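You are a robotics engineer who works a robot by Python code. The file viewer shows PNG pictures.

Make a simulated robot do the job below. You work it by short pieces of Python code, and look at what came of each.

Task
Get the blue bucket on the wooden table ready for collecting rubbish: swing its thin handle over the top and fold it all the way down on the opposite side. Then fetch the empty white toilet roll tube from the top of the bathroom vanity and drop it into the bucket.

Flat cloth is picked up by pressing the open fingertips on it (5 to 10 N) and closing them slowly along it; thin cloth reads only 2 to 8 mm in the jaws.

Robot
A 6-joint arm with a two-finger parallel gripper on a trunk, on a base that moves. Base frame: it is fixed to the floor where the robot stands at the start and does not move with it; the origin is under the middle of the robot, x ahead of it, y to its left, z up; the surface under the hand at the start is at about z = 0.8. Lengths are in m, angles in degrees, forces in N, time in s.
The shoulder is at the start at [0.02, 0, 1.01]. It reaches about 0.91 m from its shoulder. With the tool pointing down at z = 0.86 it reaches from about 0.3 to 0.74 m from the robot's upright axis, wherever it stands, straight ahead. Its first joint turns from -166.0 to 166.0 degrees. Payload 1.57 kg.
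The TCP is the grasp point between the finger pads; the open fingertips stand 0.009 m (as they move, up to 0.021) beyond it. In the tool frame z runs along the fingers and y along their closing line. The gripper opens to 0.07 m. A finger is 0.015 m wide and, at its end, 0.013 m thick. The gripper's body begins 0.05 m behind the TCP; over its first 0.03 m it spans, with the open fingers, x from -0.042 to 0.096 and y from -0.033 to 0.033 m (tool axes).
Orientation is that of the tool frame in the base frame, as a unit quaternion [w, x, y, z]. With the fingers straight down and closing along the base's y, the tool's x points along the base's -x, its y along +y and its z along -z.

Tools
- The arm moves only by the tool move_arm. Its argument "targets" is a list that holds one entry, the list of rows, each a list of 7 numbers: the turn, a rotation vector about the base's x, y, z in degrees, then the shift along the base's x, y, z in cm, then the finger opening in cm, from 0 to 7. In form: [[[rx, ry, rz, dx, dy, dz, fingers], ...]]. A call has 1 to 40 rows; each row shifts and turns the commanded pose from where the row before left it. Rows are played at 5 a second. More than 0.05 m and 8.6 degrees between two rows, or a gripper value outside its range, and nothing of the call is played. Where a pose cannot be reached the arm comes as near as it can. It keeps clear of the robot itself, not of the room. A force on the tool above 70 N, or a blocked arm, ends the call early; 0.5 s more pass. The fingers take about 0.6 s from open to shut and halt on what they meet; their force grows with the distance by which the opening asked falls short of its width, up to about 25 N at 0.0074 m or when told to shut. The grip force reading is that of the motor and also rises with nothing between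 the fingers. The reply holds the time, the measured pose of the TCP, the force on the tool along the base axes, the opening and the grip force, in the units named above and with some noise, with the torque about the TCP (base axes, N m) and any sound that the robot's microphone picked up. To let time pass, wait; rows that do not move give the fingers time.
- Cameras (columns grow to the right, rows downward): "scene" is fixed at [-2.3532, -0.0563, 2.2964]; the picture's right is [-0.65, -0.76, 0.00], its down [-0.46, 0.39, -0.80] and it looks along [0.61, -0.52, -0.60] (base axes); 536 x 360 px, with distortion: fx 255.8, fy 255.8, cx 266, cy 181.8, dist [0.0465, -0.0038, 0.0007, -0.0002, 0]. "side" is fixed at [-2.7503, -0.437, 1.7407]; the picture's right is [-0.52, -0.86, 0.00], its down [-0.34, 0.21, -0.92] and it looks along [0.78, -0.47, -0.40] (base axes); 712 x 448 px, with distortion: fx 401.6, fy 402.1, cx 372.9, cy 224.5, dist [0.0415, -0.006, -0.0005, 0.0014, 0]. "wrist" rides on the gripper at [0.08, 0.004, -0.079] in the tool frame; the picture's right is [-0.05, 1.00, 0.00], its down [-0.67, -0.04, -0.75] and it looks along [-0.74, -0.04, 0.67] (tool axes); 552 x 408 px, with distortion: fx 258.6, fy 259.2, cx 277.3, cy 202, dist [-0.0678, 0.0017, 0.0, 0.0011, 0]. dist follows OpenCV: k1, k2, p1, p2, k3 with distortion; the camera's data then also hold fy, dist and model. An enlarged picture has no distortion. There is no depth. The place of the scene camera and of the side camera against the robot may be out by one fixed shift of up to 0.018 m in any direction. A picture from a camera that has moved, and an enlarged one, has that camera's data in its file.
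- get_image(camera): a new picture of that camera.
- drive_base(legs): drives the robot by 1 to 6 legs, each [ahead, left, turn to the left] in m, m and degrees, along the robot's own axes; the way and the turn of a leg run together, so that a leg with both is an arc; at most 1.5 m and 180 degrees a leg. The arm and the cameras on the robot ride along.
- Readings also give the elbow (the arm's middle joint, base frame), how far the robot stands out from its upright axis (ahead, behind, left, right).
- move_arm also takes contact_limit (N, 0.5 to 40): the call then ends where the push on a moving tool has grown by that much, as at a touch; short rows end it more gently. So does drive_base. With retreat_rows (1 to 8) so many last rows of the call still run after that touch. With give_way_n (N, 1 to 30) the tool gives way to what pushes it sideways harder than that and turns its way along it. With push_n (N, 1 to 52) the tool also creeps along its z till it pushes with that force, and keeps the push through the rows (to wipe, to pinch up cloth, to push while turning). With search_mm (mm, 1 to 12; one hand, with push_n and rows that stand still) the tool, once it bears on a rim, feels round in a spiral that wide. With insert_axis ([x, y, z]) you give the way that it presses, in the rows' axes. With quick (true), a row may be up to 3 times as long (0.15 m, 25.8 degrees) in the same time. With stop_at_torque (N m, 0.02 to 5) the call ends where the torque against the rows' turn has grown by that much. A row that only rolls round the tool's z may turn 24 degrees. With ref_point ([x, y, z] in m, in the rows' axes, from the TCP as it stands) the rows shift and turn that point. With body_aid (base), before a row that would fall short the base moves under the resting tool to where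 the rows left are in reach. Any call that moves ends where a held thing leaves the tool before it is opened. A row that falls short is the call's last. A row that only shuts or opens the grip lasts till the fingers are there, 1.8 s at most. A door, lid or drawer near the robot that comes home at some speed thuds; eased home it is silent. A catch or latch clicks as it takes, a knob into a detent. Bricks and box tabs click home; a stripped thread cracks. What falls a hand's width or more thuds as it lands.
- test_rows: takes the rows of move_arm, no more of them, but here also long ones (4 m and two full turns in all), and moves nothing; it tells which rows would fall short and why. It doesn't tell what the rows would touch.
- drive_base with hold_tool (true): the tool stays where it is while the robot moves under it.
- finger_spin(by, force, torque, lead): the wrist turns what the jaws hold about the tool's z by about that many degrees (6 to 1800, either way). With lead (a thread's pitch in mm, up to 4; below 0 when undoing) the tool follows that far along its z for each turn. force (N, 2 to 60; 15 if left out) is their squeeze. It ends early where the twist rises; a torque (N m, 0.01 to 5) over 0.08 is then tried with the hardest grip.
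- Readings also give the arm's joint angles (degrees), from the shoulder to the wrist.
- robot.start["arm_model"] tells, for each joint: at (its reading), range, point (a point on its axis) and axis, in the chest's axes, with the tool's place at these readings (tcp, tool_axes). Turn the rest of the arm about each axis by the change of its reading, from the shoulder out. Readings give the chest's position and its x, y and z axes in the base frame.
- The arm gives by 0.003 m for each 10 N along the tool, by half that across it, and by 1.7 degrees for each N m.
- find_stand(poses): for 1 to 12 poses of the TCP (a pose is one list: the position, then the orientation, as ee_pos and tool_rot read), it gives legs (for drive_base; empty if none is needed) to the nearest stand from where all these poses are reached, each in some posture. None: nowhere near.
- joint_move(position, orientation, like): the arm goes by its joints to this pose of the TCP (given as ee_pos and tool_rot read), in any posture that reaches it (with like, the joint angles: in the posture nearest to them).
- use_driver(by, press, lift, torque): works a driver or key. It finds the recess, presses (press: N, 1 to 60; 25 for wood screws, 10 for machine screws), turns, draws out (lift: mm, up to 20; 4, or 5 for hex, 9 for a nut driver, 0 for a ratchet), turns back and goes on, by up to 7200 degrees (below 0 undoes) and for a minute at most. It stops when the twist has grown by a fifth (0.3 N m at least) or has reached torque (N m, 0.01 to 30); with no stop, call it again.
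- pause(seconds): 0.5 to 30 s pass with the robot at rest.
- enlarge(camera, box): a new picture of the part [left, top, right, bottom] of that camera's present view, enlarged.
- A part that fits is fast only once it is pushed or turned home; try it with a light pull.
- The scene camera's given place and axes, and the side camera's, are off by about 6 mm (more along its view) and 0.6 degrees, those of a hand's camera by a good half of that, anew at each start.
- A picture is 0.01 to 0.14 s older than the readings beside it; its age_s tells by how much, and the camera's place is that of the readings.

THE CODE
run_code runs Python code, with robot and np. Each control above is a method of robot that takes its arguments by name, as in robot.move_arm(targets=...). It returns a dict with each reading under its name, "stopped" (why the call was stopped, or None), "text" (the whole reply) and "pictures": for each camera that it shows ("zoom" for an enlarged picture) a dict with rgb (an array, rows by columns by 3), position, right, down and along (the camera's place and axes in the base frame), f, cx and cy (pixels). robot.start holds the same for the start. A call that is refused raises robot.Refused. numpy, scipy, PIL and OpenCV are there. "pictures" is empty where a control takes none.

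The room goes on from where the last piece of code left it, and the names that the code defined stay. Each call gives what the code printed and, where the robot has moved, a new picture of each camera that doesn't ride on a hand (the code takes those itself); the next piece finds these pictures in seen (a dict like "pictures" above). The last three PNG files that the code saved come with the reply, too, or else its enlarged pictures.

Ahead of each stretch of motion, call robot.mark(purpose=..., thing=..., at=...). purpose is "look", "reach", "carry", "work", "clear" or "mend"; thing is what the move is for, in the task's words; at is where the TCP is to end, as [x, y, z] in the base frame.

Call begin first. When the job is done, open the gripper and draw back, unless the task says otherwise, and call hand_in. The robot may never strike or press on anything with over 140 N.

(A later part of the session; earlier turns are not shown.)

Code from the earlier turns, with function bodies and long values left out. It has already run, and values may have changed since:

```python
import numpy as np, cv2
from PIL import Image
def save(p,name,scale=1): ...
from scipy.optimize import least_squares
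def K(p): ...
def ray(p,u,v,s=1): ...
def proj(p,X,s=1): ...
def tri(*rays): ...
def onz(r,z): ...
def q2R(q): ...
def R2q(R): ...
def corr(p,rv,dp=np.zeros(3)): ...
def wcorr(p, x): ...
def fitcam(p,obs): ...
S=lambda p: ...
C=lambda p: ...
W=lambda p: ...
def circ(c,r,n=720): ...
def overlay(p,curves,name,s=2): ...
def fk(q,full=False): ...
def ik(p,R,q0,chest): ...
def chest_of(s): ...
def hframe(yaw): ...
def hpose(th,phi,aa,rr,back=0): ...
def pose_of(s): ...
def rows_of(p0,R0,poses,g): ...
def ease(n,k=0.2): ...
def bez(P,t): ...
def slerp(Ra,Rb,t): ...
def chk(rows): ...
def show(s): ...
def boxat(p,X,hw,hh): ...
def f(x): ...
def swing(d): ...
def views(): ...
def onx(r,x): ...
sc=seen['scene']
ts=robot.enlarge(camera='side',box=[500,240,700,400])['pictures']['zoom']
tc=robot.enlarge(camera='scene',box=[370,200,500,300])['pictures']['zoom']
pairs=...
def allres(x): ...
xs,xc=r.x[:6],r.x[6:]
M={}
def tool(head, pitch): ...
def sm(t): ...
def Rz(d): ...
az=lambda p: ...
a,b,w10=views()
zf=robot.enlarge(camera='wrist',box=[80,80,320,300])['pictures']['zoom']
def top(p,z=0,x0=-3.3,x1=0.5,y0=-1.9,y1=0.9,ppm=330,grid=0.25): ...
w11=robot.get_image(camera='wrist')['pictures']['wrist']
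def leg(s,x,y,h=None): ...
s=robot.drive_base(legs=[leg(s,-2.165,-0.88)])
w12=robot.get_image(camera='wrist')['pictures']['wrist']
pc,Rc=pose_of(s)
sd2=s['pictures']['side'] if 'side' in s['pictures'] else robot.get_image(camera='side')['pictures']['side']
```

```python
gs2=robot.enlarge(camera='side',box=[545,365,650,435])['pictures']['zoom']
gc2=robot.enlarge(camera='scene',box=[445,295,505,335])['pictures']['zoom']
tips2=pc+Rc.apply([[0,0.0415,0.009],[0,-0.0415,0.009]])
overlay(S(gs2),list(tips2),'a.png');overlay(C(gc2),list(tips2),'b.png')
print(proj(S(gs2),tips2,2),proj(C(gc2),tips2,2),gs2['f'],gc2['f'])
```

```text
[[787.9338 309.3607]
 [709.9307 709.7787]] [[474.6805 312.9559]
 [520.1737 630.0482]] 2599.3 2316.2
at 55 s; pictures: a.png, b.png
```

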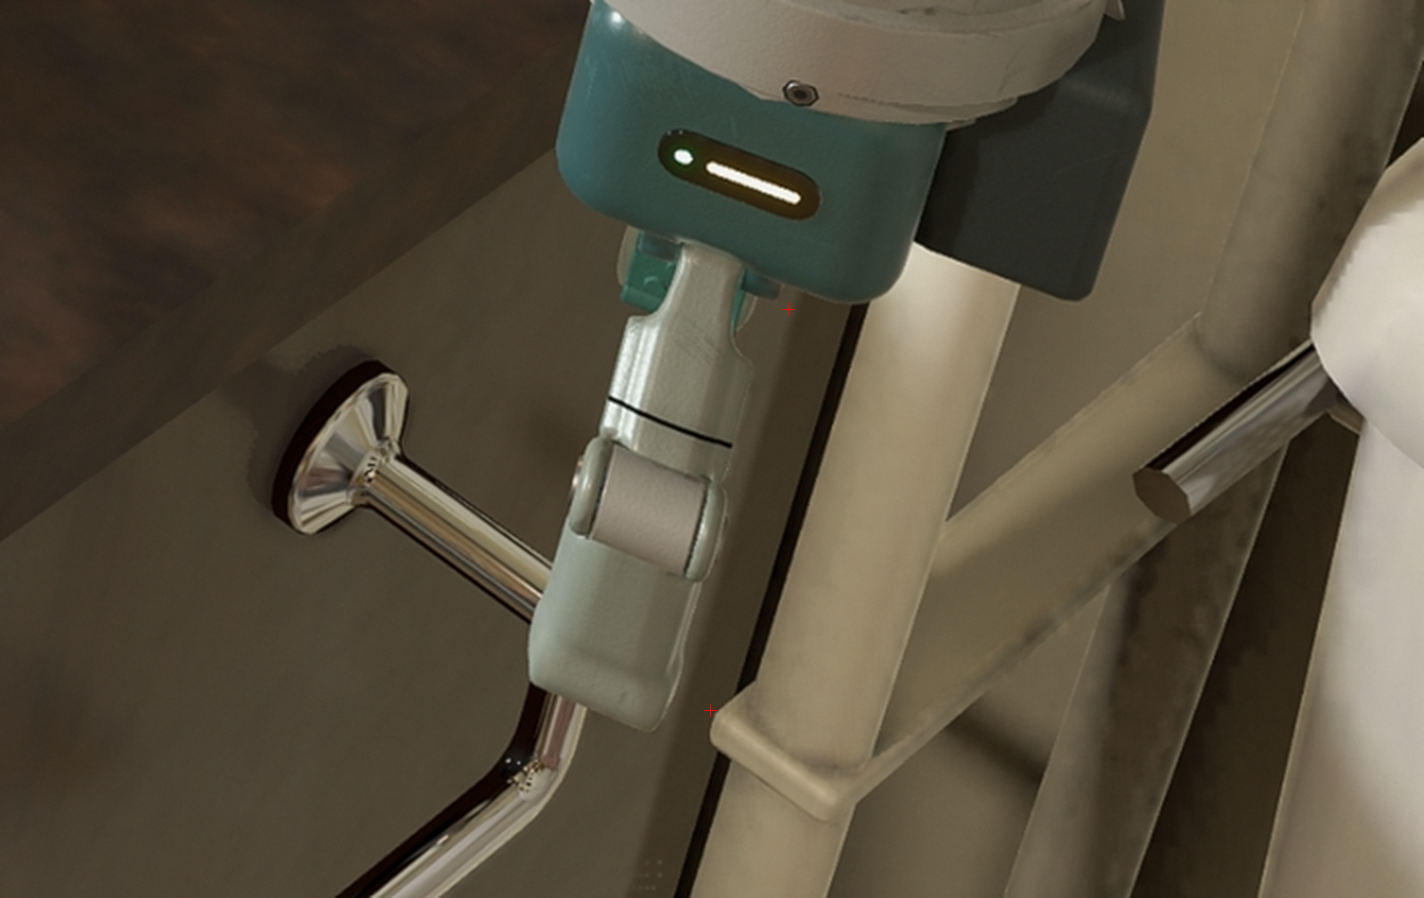

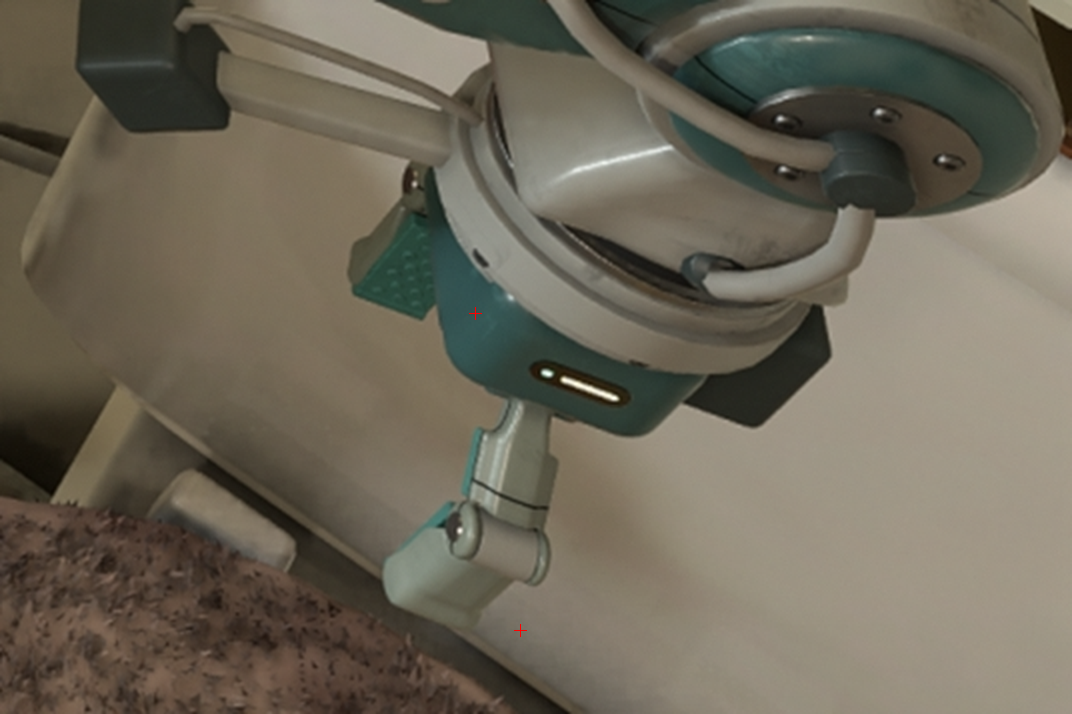

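```python
def allres2(x):
    Sx=lambda p:corr(p,x[:3],x[3:6]); Cx=lambda p:corr(p,x[6:9],x[9:12])
    return np.r_[((proj(Sx(gs2),tips2[1],2)-np.array([[600,683]]))/10).ravel(),((proj(Cx(gc2),tips2,2)-np.array([[387,277],[432,591]]))/8).ravel(),allres(x)]
r=least_squares(allres2,np.r_[xs,xc],x_scale=0.01,loss='soft_l1');print(r.fun.round(1));xs,xc=r.x[:6],r.x[6:];print(np.degrees(xs[:3]),xs[3:],np.degrees(xc[:3]),xc[3:])
pairs['jughandle']=((ts,128,330,2),(tc,249,335,2));pairs['goldtub']=((ts,910,330,2),(tc,709,290,2))
for n,(a,b) in pairs.items():
    M[n],e=tri(ray(S(a[0]),*a[1:]),ray(C(b[0]),*b[1:]));print(n,M[n],e)
pairs.pop('jughandle');pairs.pop('goldtub')
d1=ray(S(ts),691,392,2)[1];d2=ray(S(ts),771,408,2)[1];print('dia',np.linalg.norm(np.cross(d1,d2))*np.linalg.norm(M['tubetop']-ts['position']))
```

```text
[ 0.  -0.   0.4  0.2 -0.2 -0.1 -0.3  0.2  0.2 -0.  -0.2  0.1  0.2 -0.1
 -0.6 -0.2 -0.   0.1 -0.   0.   0.   0.4 -0.5 -0.   0.4  0.3 -0.2  0.3
 -0.1  0.3 -0.6 -1.  -1.9  0.9 -0.1 -0.4  0.5  0.8 -0.4 -0.4 -1.  -0.3
 -0.4  0.9 -0.1  1.7 -2.1  0.7  0.3]
[ 0.3784 -0.1794 -0.1666] [-0.011  -0.0032 -0.0046] [ 0.4101 -0.0517  0.7631] [-0.0235  0.0077  0.0033]
tubetop [-2.1948 -1.6698  0.9207] [0.0009, 0.0009]
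tubebase [-2.1942 -1.6729  0.8174] [0.0003, 0.0003]
jarlid [-2.0592 -1.5545  0.9123] [0.0001, 0.0001]
shelfcorner [-2.328  -1.5093  0.9756] [0.0002, 0.0002]
flower [-2.4371 -1.5206  1.0617] [0.0, 0.0]
jugmouth [-2.014  -1.3299  1.064 ] [0.0001, 0.0001]
plaque [-2.4888 -1.569   0.8626] [0.0, 0.0]
redbtn [-1.2416 -0.8603  1.2772] [0.0007, 0.0007]
knob1 [-1.6568 -1.611   1.398 ] [0.0007, 0.0007]
knob2 [-1.7609 -1.6175  1.3969] [0.0001, 0.0001]
cabcorner [-2.1946 -1.6753  1.3134] [0.0006, 0.0006]
smallshelf [-1.3529 -0.8228  0.9875] [0.0004, 0.0004]
drawerknob [-2.0258 -1.2114  0.6752] [0.0003, 0.0003]
shelf2 [-2.3287 -1.5093  1.3035] [0.0004, 0.0004]
scalecorner [-1.2726 -0.9117  0.0357] [0.0001, 0.0001]
pivot [ 0.5315 -0.341   1.0033] [0.0005, 0.0005]
cloth [ 1.0996 -0.1474  0.8089] [0.0008, 0.0008]
jughandle [-2.0801 -1.2679  1.0465] [0.0001, 0.0001]
goldtub [-2.3073 -1.5921  1.0622] [0.0022, 0.0022]
dia 0.04177545384658048
at 55 s; pictures: none, as the robot has not moved
```

```python
tube=np.array([-2.1945,-1.671,0.893])
sh=np.array(s['chest position'])+[0.02,0,0]
Rt=tool(-92,38);zt=Rt.apply([0,0,1])
pre=tube-0.075*zt
p0,R0=pose_of(s)
ctrl=[p0,[-2.36,-1.25,1.16],pre-0.22*zt,pre]
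ps=[]
for t in ease(26,0.2):
    p=bez(ctrl,t);hd=np.degrees(np.arctan2(*(p-sh)[[1,0]]))
    h0=np.degrees(np.arctan2(*(p0-sh)[[1,0]]));h1=np.degrees(np.arctan2(*(pre-sh)[[1,0]]))
    ps.append((p,tool(hd+(1-t)*(-155-h0)+t*(-92-h1),90-52*sm(t/0.95))))
def armpts(q,chest):
    p,Rm,P=fk(q,True);cp,cR=chest
    seg=[(P[1],P[2],0.06),(P[2],P[3],0.06),(P[3],P[4],0.04),(P[4],p-0.06*Rm[:,2],0.05)]
    out=[(a+(b-a)*t,r) for a,b,r in seg for t in np.linspace(0,1,8)]
    out+=[(p+Rm@np.array(v),r) for v,r in[([0.088,0.004,-0.087],0.025),([0,0.042,0],0.012),([0,-0.042,0],0.012),([0,0.047,-0.025],0.012),([0,-0.047,-0.025],0.012)]]
    return np.array([cp+cR@a for a,r in out]),np.array([r for a,r in out])
def dbox(P,lo,hi): return np.linalg.norm(np.maximum(0,np.maximum(np.array(lo)-P,P-np.array(hi))),axis=1)
def dcyl(P,c,r,zt): return np.hypot(np.maximum(0,np.linalg.norm(P[:,:2]-c,axis=1)-r),np.maximum(0,P[:,2]-zt))
def clear(q,chest):
    P,r=armpts(q,chest)
    return np.array([(d-r).min() for d in(dbox(P,[-3,-1.8,0],[-2.325,-1.505,1.9]),dbox(P,[-2.5,-1.7,0.97],[-2.3,-1.55,1.1]),dbox(P,[-2.095,-1.41,0.8],[-1.93,-1.25,1.07]),dcyl(P,[-2.0,-1.34],0.165,0.9),dbox(P,[-2.2,-1.8,1.31],[-1.2,-1.63,2]),dbox(P,[-2.27,-1.8,0],[-1.2,-1.19,0.82]))])
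q=np.array(s['joint angles'])
mn=[]
for p,R in ps+[(tube,Rt)]:
    q,e=ik(p,R,q,chest_of(s));mn.append(clear(q,chest_of(s)));print(p,q.round(0),round(e,3),mn[-1].round(2))
rows=rows_of(p0,R0,ps,7);chk(rows)
tr=robot.test_rows(targets=[rows_of(p0,R0,ps+[(tube,Rt)],7)])['text'];print(tr)
if np.min(mn)>0.025 and 'every row' in tr:
    robot.mark(purpose='reach',thing='empty white toilet roll tube',at=[float(v) for v in tube])
    s=robot.move_arm(targets=[rows]);show(s)
    w13=robot.get_image(camera='wrist')['pictures']['wrist']
    tc_=[circ([*tube[:2],z],0.021) for z in(0.8174,0.9207)]
    overlay(W(w13),tc_,'a.png')
    z=robot.enlarge(camera='side',box=[500,240,700,400])['pictures']['zoom'];save(z,'b.png',2)
```

```text
[-2.493  -1.0648  1.1503] [151.  -0.   0. 101.  -0.  79.   3.] 0.0 [0.39 0.44 0.32 0.28 0.59 0.31]
[-2.4848 -1.0761  1.1507] [149.  -1.   0. 102.  -0.  79.   3.] 0.0 [0.38 0.43 0.32 0.28 0.57 0.31]
[-2.4729 -1.0923  1.1508] [146.  -1.   0. 102.  -0.  78.   3.] 0.0 [0.36 0.41 0.32 0.28 0.55 0.31]
[-2.4572 -1.1135  1.1503] [142.  -2.   0. 103.  -0.  77.   3.] 0.0 [0.34 0.39 0.32 0.28 0.53 0.31]
[-2.4379 -1.1392  1.1487] [137.  -2.   0. 103.  -0.  75.   3.] 0.0 [0.32 0.37 0.32 0.28 0.5  0.31]
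[-2.4186 -1.1648  1.146 ] [132.  -2.   0. 104.  -0.  73.   3.] 0.0 [0.29 0.35 0.3  0.28 0.47 0.31]
[-2.3993 -1.1904  1.1423] [128.  -3.   0. 105.  -0.  70.   2.] 0.0 [0.27 0.32 0.27 0.28 0.44 0.31]
[-2.3802 -1.2159  1.1375] [124.  -2.   0. 106.  -1.  66.   2.] 0.0 [0.25 0.3  0.25 0.28 0.42 0.31]
[-2.3613 -1.2413  1.1317] [120.  -2.   0. 107.  -1.  61.   2.] 0.0 [0.23 0.28 0.23 0.28 0.39 0.3 ]
[-2.3429 -1.2666  1.125 ] [116.  -1.   0. 108.  -1.  56.   2.] 0.0 [0.2  0.25 0.21 0.26 0.37 0.3 ]
[-2.325  -1.2919  1.1173] [112.  -0.   0. 109.  -1.  51.   2.] 0.0 [0.18 0.23 0.18 0.24 0.35 0.29]
[-2.3077 -1.317   1.1087] [109.   1.   0. 109.  -1.  45.   2.] 0.0 [0.16 0.21 0.16 0.22 0.33 0.28]
[-2.2911 -1.342   1.0991] [107.   3.   0. 110.  -1.  39.   2.] 0.0 [0.14 0.19 0.14 0.21 0.31 0.27]
[-2.2755 -1.367   1.0887] [104.   5.   0. 110.  -1.  33.   2.] 0.0 [0.13 0.17 0.13 0.19 0.3  0.26]
[-2.2608 -1.3918  1.0775] [102.   8.   0. 110.  -1.  27.   1.] 0.0 [0.11 0.15 0.11 0.18 0.28 0.25]
[-2.2472 -1.4165  1.0654] [100.  11.   0. 109.  -1.  22.   1.] 0.0 [0.09 0.13 0.09 0.16 0.27 0.23]
[-2.2349 -1.441   1.0525] [ 99.  14.   0. 108.  -1.  16.   1.] 0.0 [0.07 0.11 0.08 0.14 0.26 0.21]
[-2.2238 -1.4655  1.0388] [ 97.  18.   0. 106.   0.  11.  -0.] 0.0 [0.06 0.08 0.07 0.12 0.26 0.19]
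[-2.2143 -1.4897  1.0244] [ 96.  22.   0. 104.   2.   7.  -2.] 0.0 [0.06 0.07 0.06 0.1  0.25 0.17]
[-2.2063 -1.5139  1.0092] [ 95.  26.   0. 101.   7.   4.  -7.] 0.0 [0.06 0.05 0.06 0.08 0.25 0.15]
[-2.2    -1.5378  0.9933] [ 95.  30.   0.  98.  25.   2. -26.] 0.0 [0.07 0.05 0.05 0.06 0.25 0.14]
[-2.1955 -1.5616  0.9768] [ 94.  35.   0.  94.  77.   1. -78.] 0.0 [0.07 0.05 0.05 0.05 0.25 0.12]
[-2.1932 -1.5811  0.9626] [ 94.  38.   0.  90.  84.   1. -85.] 0.0 [0.07 0.05 0.04 0.05 0.25 0.1 ]
[-2.1924 -1.5959  0.9515] [ 94.  41.   0.  86.  65.   1. -66.] 0.0 [0.07 0.05 0.05 0.05 0.25 0.09]
[-2.1923 -1.6062  0.9436] [ 94.  43.   0.  84.  53.   2. -54.] 0.0 [0.07 0.05 0.05 0.05 0.25 0.08]
[-2.1924 -1.6119  0.9392] [ 94.  45.   0.  82.  47.   2. -48.] 0.0 [0.07 0.05 0.05 0.05 0.25 0.08]
[-2.1945 -1.671   0.893 ] [ 94.  58.   0.  64.  12.   6. -13.] 0.0 [0.07 0.06 0.05 0.09 0.27 0.03]
26 rows; max turn 5.3 max shift 3.22
every row is in reach
{'stopped': None, 'clock': 60.5, 'ee_pos': [-2.1911, -1.6131, 0.9384], 'tool_rot': [0.303, 0.647, 0.624, -0.316], 'contact_force': [-0.7, -0.8, 0.4], 'ft_torque': [0.03, -0.02, 0.02], 'gripper_width': 0.07, 'grasp_force': 0.0, 'joint angles': [93.8, 44.6, 0.0, 82.0, 40.6, 1.9, -41.7], 'robot x, y, heading': [-2.1635, -0.8705, -0.0]}
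at 61 s; pictures: scene, side, a.png, b.png
```

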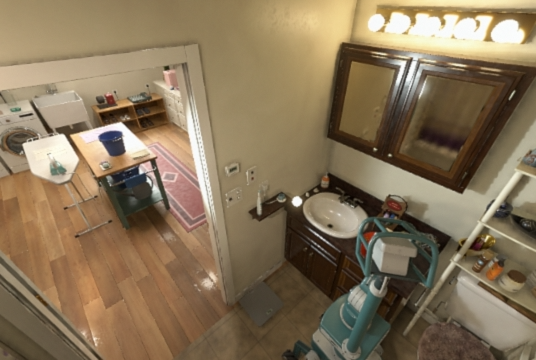

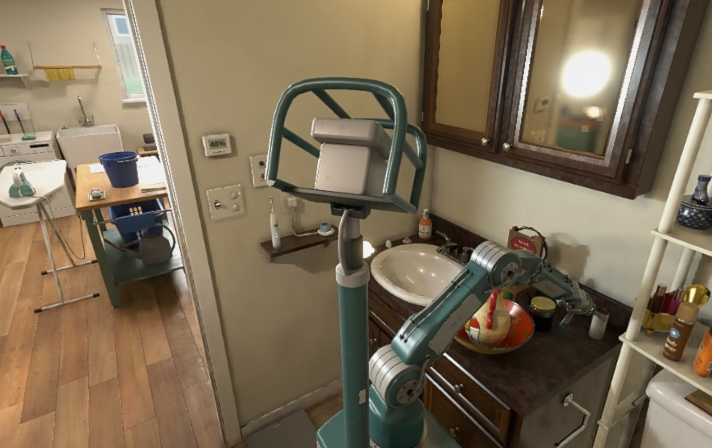

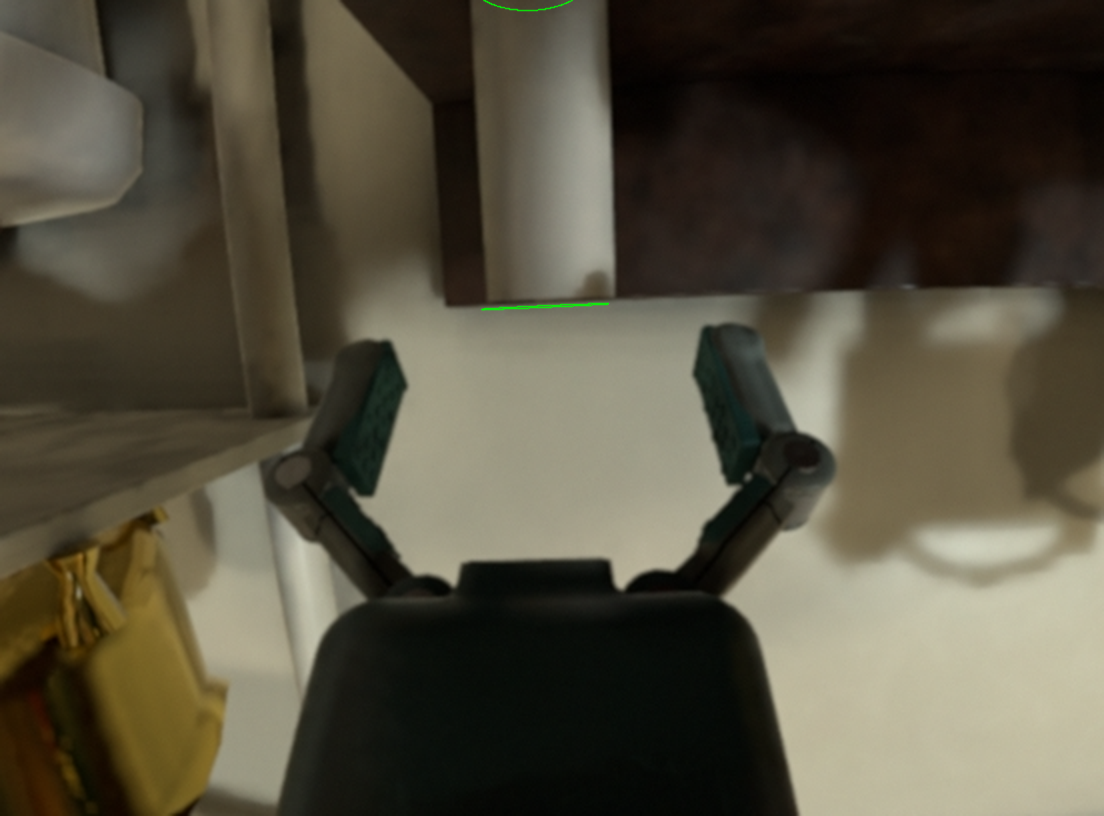

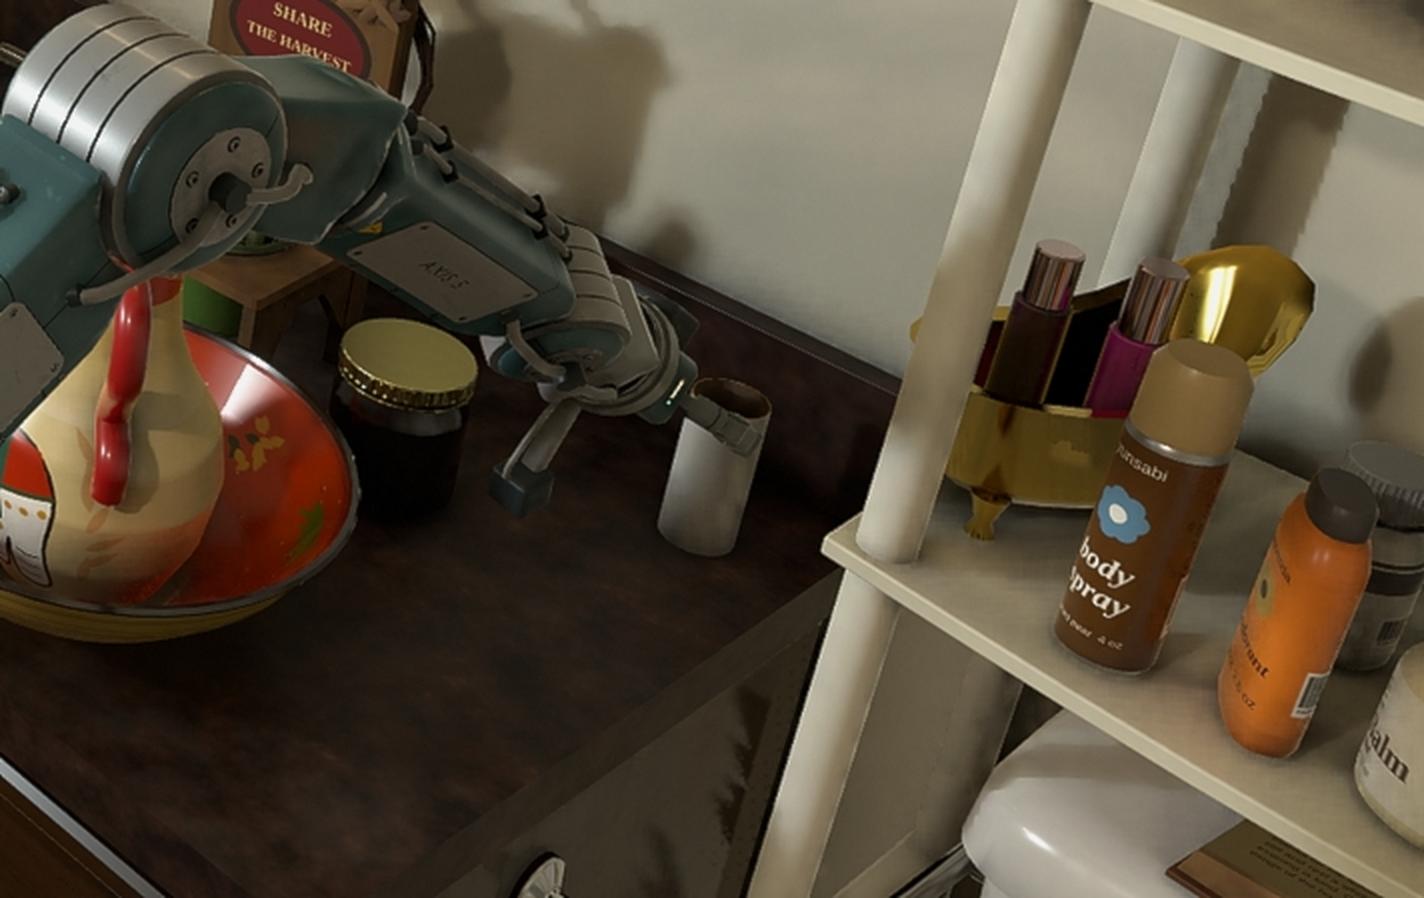

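```python
tube=np.array([-2.193,-1.668,0.892]);Rt=tool(-93.7,42)
p0,R0=pose_of(s)
ps=[(p0+(tube-p0)*t,slerp(R0,Rt,t)) for t in ease(7,0.3)]
rows=rows_of(p0,R0,ps,7);chk(rows)
s=robot.move_arm(targets=[rows+[[0,0,0,0,0,0,5.2],[0,0,0,0,0,0,3.8],[0,0,0,0,0,0,3.8]]]);show(s)
w14=robot.get_image(camera='wrist')['pictures']['wrist'];save(w14,'a.png',2)
z=robot.enlarge(camera='side',box=[540,280,650,360])['pictures']['zoom'];save(z,'b.png',2)
```

```text
7 rows; max turn 0.8 max shift 1.31
{'stopped': None, 'clock': 64.2, 'ee_pos': [-2.1942, -1.6673, 0.8922], 'tool_rot': [0.278, 0.666, 0.624, -0.3], 'contact_force': [0.6, -1.0, 2.4], 'ft_torque': [-0.09, 0.0, 0.02], 'gripper_width': 0.0409, 'grasp_force': 6.6, 'joint angles': [93.3, 57.6, 0.0, 62.9, -1.9, 11.2, 2.0], 'robot x, y, heading': [-2.1635, -0.8705, -0.0]}
at 64 s; pictures: scene, side, a.png, b.png
```

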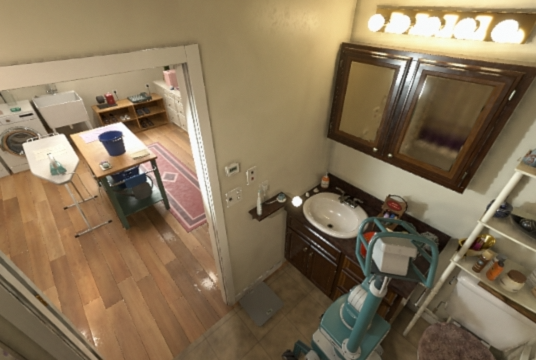

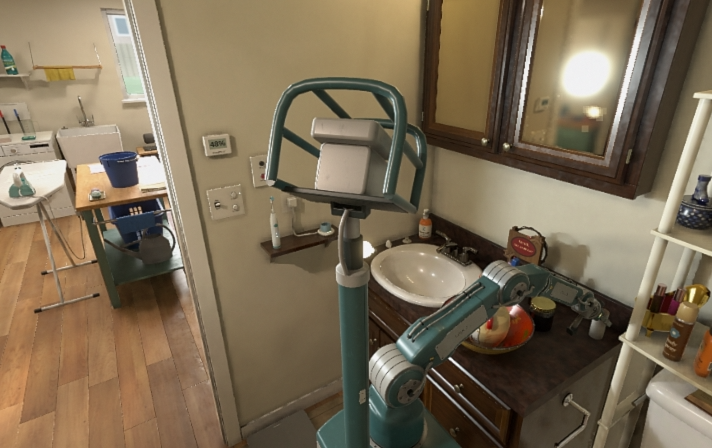

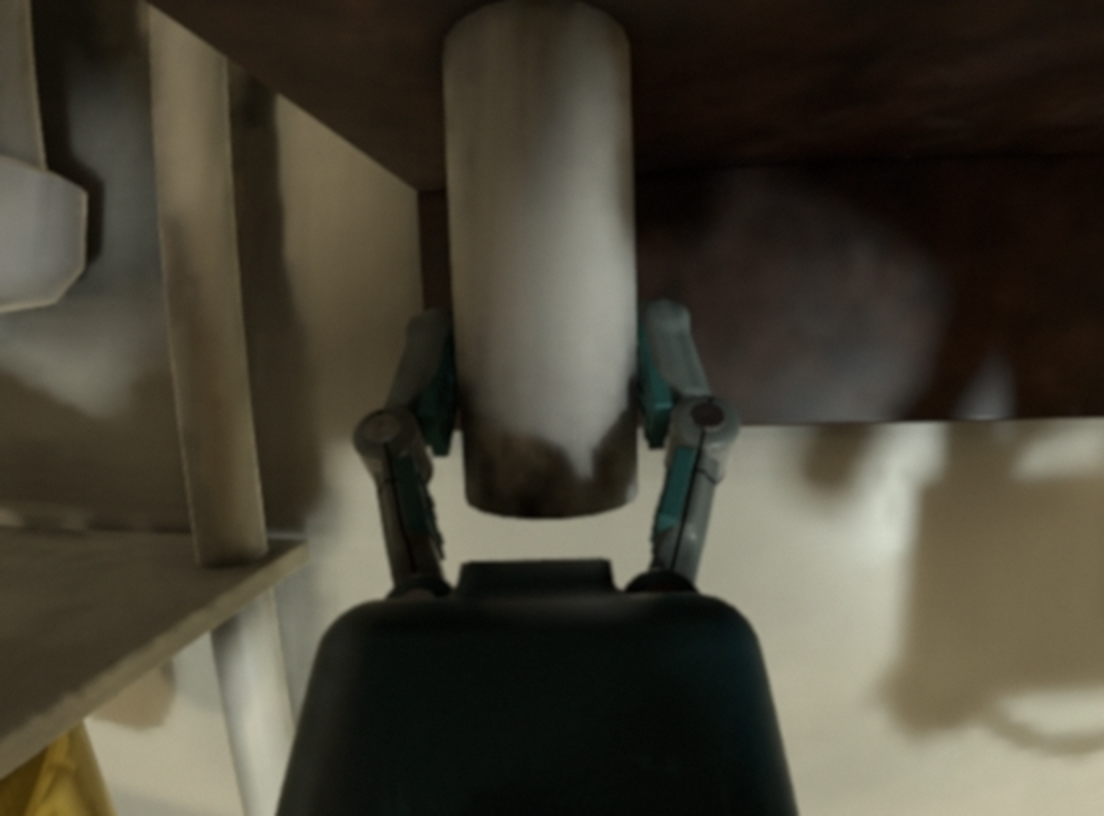

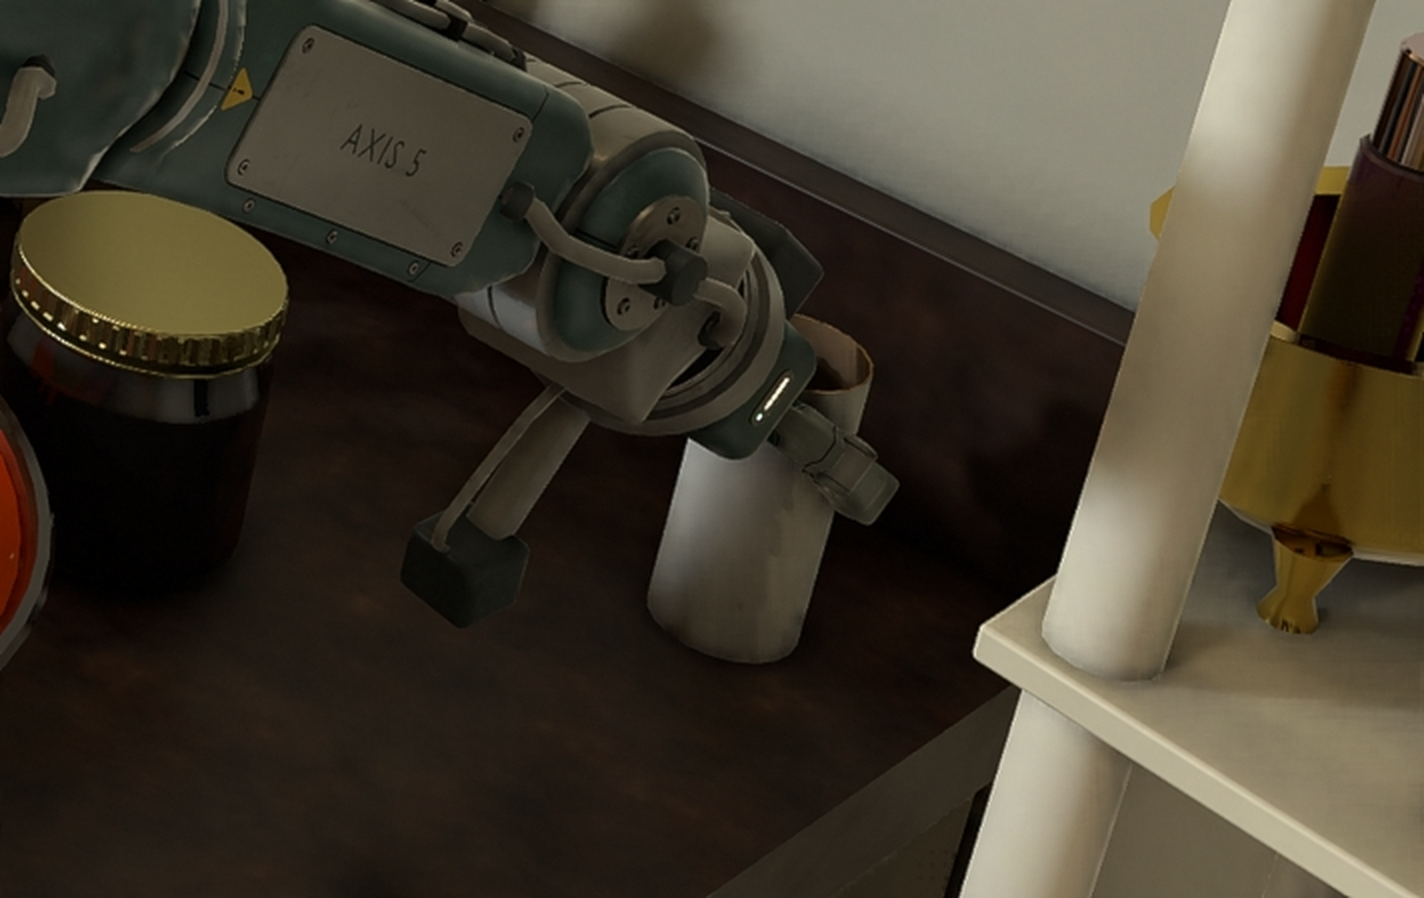

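```python
p0,R0=pose_of(s)
bx,by,_=s['robot x, y, heading']
pC=np.array([bx+0.37,by-0.195,1.20])
tb=R0.inv().apply([0,0,-0.06])
def pol(p): d=p-sh; return np.array([np.hypot(*d[:2]),np.degrees(np.arctan2(d[1],d[0])),p[2]])
a0,a1=pol(p0),pol(pC)
ctrl=[a0,a0+[-0.02,-0.5,0.16],[0.55,-99,1.17],[0.36,-105,1.27],[0.36,-80,1.24],a1]
tt=np.linspace(0,1,400);A=np.array([bez(ctrl,t) for t in tt])
P=np.c_[sh[0]+A[:,0]*np.cos(np.radians(A[:,1])),sh[1]+A[:,0]*np.sin(np.radians(A[:,1])),A[:,2]]
L=np.r_[0,np.cumsum(np.linalg.norm(np.diff(P,axis=0),axis=1))]
ps=[]
for t in ease(32,0.2):
    p=np.array([np.interp(t*L[-1],L,P[:,i]) for i in range(3)])
    ps.append((p,tool(pol(p)[1],42+20*sm(t/0.6))))
q=np.array(s['joint angles']);mn=[]
for p,R in ps:
    q,e=ik(p,R,q,chest_of(s));T=(p+R.apply(tb))[None]
    mn.append(np.r_[clear(q,chest_of(s)),dbox(T,[-2.095,-1.41,0.8],[-1.93,-1.25,1.07])-0.027]);print(p,q.round(0),round(e,3),mn[-1].round(2))
rows=rows_of(p0,R0,ps,3.8);chk(rows)
tr=robot.test_rows(targets=[rows])['text'];print(tr)
if np.min(mn)>0.025 and 'every row' in tr:
    robot.mark(purpose='carry',thing='empty white toilet roll tube',at=[0.64,-0.358,1.02])
    s=robot.move_arm(targets=[rows]);show(s)
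    w15=robot.get_image(camera='wrist')['pictures']['wrist'];save(w15,'a.png',2)
    z=robot.enlarge(camera='side',box=[500,240,700,400])['pictures']['zoom'];save(z,'b.png',2)
```

```text
[-2.1945 -1.6661  0.9   ] [93. 57.  0. 63. -0. 12.  0.] 0.0 [0.07 0.06 0.05 0.08 0.25 0.05 0.25]
[-2.1953 -1.6632  0.913 ] [93. 55.  0. 64. -0. 13.  0.] 0.0 [0.07 0.06 0.05 0.08 0.24 0.06 0.24]
[-2.1968 -1.6574  0.9308] [93. 53.  0. 66. -0. 14.  0.] 0.0 [0.07 0.05 0.06 0.08 0.23 0.08 0.24]
[-2.1993 -1.6474  0.9527] [94. 50.  0. 68. -0. 15.  0.] 0.0 [0.07 0.04 0.07 0.08 0.21 0.1  0.23]
[-2.2029 -1.6322  0.9778] [94. 46.  0. 71. -0. 17.  0.] 0.0 [0.06 0.04 0.08 0.09 0.19 0.13 0.22]
[-2.2073 -1.6112  1.0051] [95. 41.  0. 75. -0. 19.  0.] 0.0 [0.06 0.04 0.09 0.1  0.18 0.16 0.2 ]
[-2.2114 -1.5878  1.0304] [95. 36.  0. 78. -0. 22.  0.] 0.0 [0.06 0.03 0.09 0.12 0.17 0.19 0.18]
[-2.2148 -1.5626  1.054 ] [95. 31.  0. 82. -0. 24.  0.] 0.0 [0.05 0.03 0.08 0.14 0.17 0.21 0.16]
[-2.2171 -1.5361  1.0763] [96. 26.  0. 85. -0. 28.  0.] 0.0 [0.05 0.03 0.08 0.17 0.17 0.24 0.14]
[-2.218  -1.5086  1.0975] [96. 22.  0. 88. -0. 31.  0.] 0.0 [0.05 0.05 0.09 0.19 0.18 0.26 0.12]
[-2.2171 -1.4803  1.1177] [96. 17.  0. 91. -0. 35.  0.] 0.0 [0.06 0.07 0.1  0.21 0.19 0.29 0.11]
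[-2.214  -1.4516  1.1369] [96. 13.  0. 93. -0. 39.  0.] 0.0 [0.08 0.11 0.1  0.23 0.2  0.3  0.09]
[-2.2083 -1.4227  1.1552] [96.  8.  0. 95. -0. 43.  0.] 0.0 [0.1  0.14 0.1  0.24 0.21 0.31 0.09]
[-2.1994 -1.3939  1.1724] [96.  4.  0. 97. -0. 46.  0.] 0.0 [0.13 0.17 0.11 0.26 0.23 0.31 0.08]
[-2.1868 -1.3657  1.1883] [94. -0.  0. 99. -0. 50.  0.] 0.0 [0.16 0.21 0.12 0.28 0.25 0.31 0.08]
[-2.1698 -1.3389  1.2023] [ 93.  -4.   0. 101.  -0.  54.   0.] 0.0 [0.19 0.24 0.12 0.28 0.28 0.31 0.08]
[-2.1482 -1.3143  1.2137] [ 90.  -8.   0. 102.  -0.  56.   0.] 0.0 [0.22 0.27 0.13 0.28 0.3  0.31 0.08]
[-2.1223 -1.2928  1.222 ] [ 86. -11.   0. 104.  -0.  59.   0.] 0.0 [0.25 0.3  0.14 0.28 0.32 0.31 0.07]
[-2.0933 -1.2744  1.2269] [ 82. -13.   0. 105.  -0.  60.   0.] 0.0 [0.28 0.33 0.14 0.28 0.33 0.31 0.07]
[-2.0626 -1.2583  1.229 ] [ 77. -15.   0. 106.  -0.  60.   0.] 0.0 [0.31 0.36 0.15 0.28 0.35 0.31 0.08]
[-2.0313 -1.2434  1.229 ] [ 72. -16.   0. 107.  -0.  60.   0.] 0.0 [0.34 0.38 0.15 0.28 0.36 0.31 0.08]
[-1.9999 -1.2285  1.2274] [ 67. -16.   0. 108.  -0.  60.   0.] 0.0 [0.37 0.41 0.15 0.28 0.38 0.31 0.08]
[-1.969  -1.2129  1.2249] [ 62. -16.   0. 108.  -0.  60.   0.] 0.0 [0.41 0.44 0.14 0.28 0.39 0.31 0.09]
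[-1.9389 -1.196   1.2218] [ 57. -16.   0. 109.  -0.  59.   0.] 0.0 [0.44 0.47 0.14 0.28 0.41 0.31 0.09]
[-1.9097 -1.1775  1.2182] [ 52. -16.   0. 109.  -0.  59.   0.] 0.0 [0.47 0.5  0.14 0.28 0.42 0.31 0.1 ]
[-1.8818 -1.1572  1.2144] [ 47. -15.   0. 109.  -0.  58.   0.] 0.0 [0.5  0.53 0.15 0.28 0.44 0.31 0.12]
[-1.8554 -1.135   1.2105] [ 42. -15.   0. 109.  -0.  57.   0.] 0.0 [0.54 0.56 0.16 0.28 0.46 0.31 0.14]
[-1.8343 -1.1145  1.2072] [ 37. -14.   0. 110.  -0.  57.   0.] 0.0 [0.56 0.59 0.17 0.28 0.48 0.31 0.16]
[-1.8181 -1.0968  1.2044] [ 34. -14.   0. 110.  -0.  56.   0.] 0.0 [0.58 0.61 0.19 0.28 0.5  0.31 0.18]
[-1.8062 -1.0824  1.2023] [ 31. -14.   0. 110.  -0.  56.   0.] 0.0 [0.58 0.63 0.2  0.28 0.51 0.31 0.19]
[-1.7981 -1.0719  1.2009] [ 29. -13.   0. 110.  -0.  56.   0.] 0.0 [0.58 0.63 0.21 0.28 0.52 0.31 0.21]
[-1.7935 -1.0655  1.2   ] [ 28. -13.   0. 110.  -0.  56.   0.] 0.0 [0.58 0.63 0.22 0.28 0.52 0.31 0.21]
32 rows; max turn 5.1 max shift 3.47
every row is in reach
{'stopped': None, 'clock': 71.5, 'ee_pos': [-1.7941, -1.0663, 1.1992], 'tool_rot': [0.233, 0.242, 0.94, -0.055], 'contact_force': [0.1, 0.2, -0.1], 'ft_torque': [0.02, -0.02, 0.02], 'gripper_width': 0.0409, 'grasp_force': 6.8, 'joint angles': [29.4, -13.1, 0.0, 109.5, 1.1, 56.0, -1.0], 'robot x, y, heading': [-2.1635, -0.8705, -0.0]}
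at 72 s; pictures: scene, side, a.png, b.png
```

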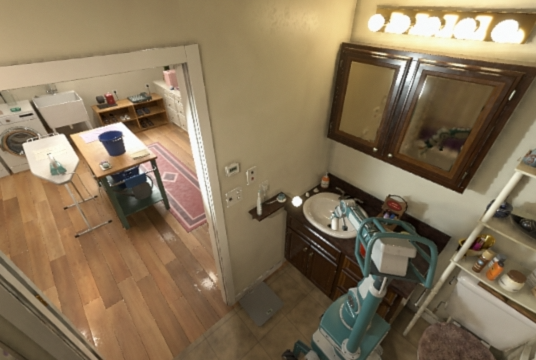

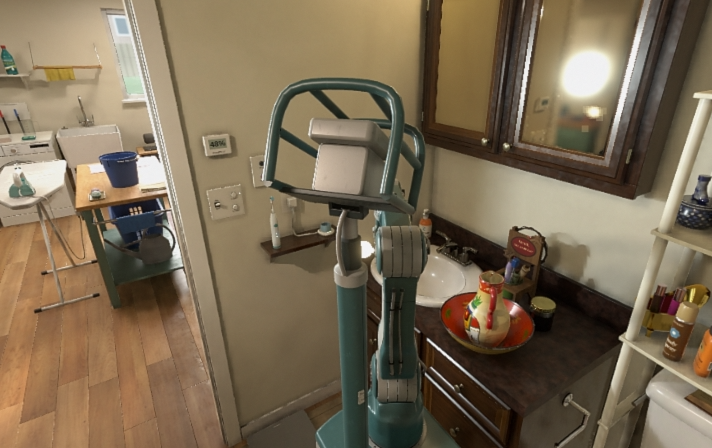

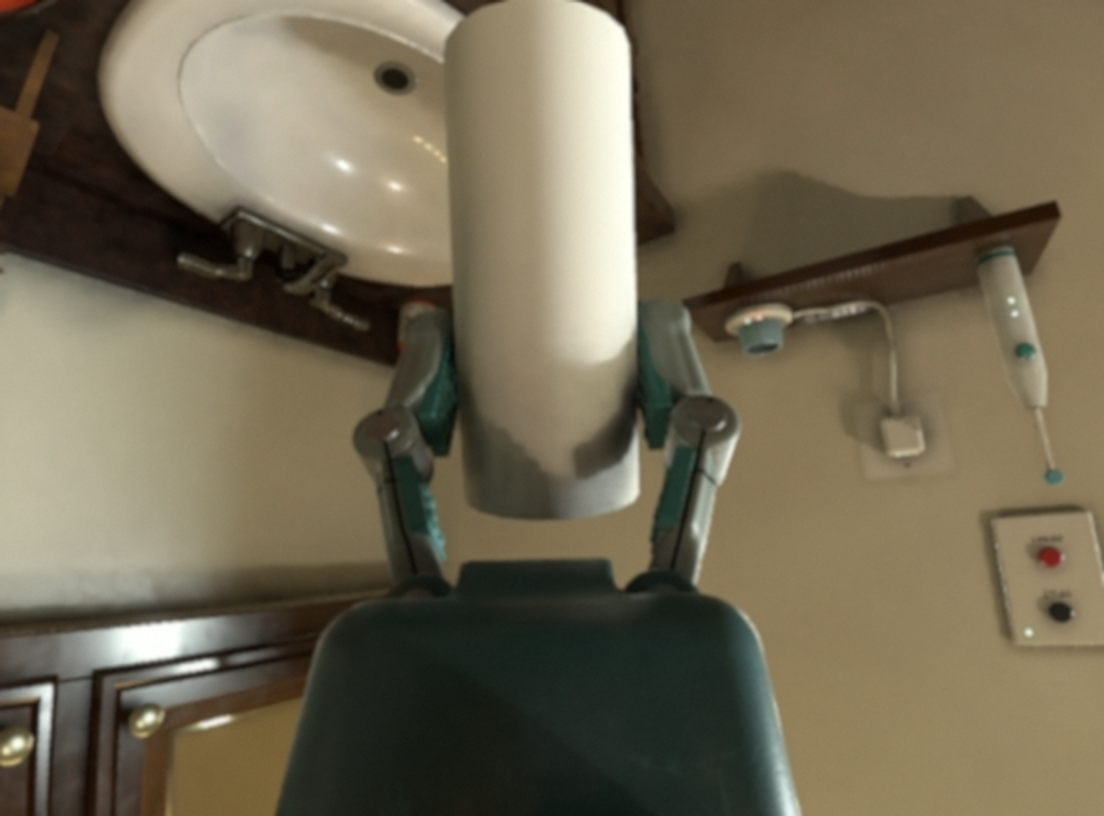

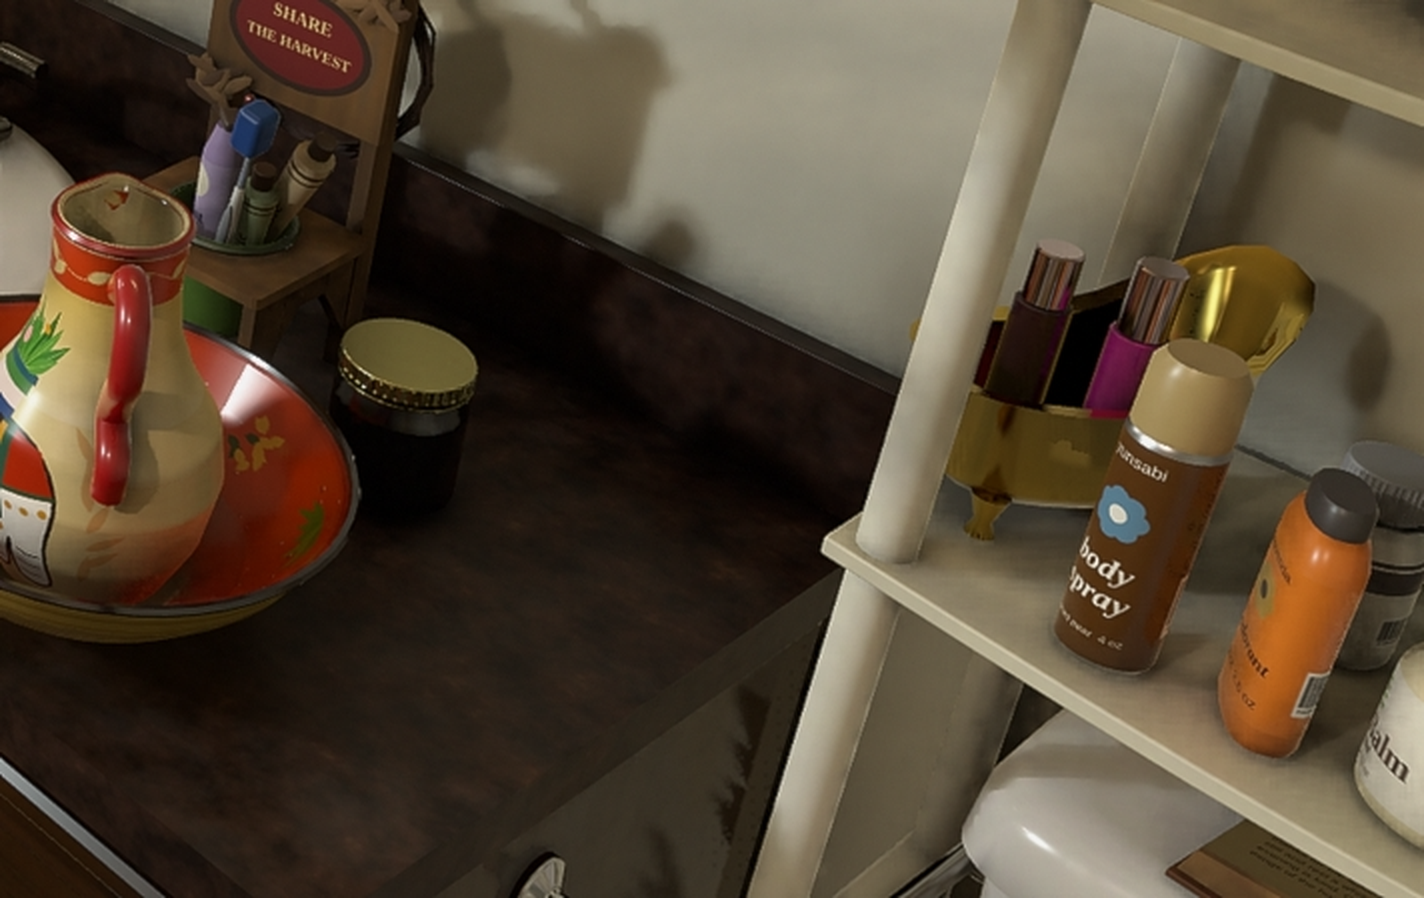

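```python
s=robot.drive_base(legs=[leg(s,-1.90,-0.12),[1.15,0.05,0],[0.71,0.06,0]]);print(s['text'])
a,b,w16=views()
Bc=np.array([0.652,-0.365,1.018])
overlay(W(w16),[circ(Bc,0.109)],'a.png');save(a,'b.png',2)
```

```text
clock: 84.7
ee_pos: [0.2922, -0.1184, 1.1994]
tool_rot: [0.233, 0.225, 0.945, -0.051]
contact_force: [-0.3, 0.4, -0.1]
ft_torque: [0.01, 0.01, -0.03]
gripper_width: 0.0409
grasp_force: 7.1
joint angles: [29.4, -13.1, 0.0, 109.5, 1.0, 55.9, -1.0]
elbow: [-0.1089, 0.0858, 1.3724]
robot x, y, heading: [-0.0866, 0.0627, 2.0]
stands out: [0.403, 0.352, 0.326, 0.327]
chest position: [-0.0881, 0.065, 1.0097]
chest axes: [[0.9994, 0.0357, -0.0005], [-0.0357, 0.9994, -0.0004], [0.0005, 0.0004, 1.0]]
at 85 s; pictures: scene, side, a.png, b.png
```

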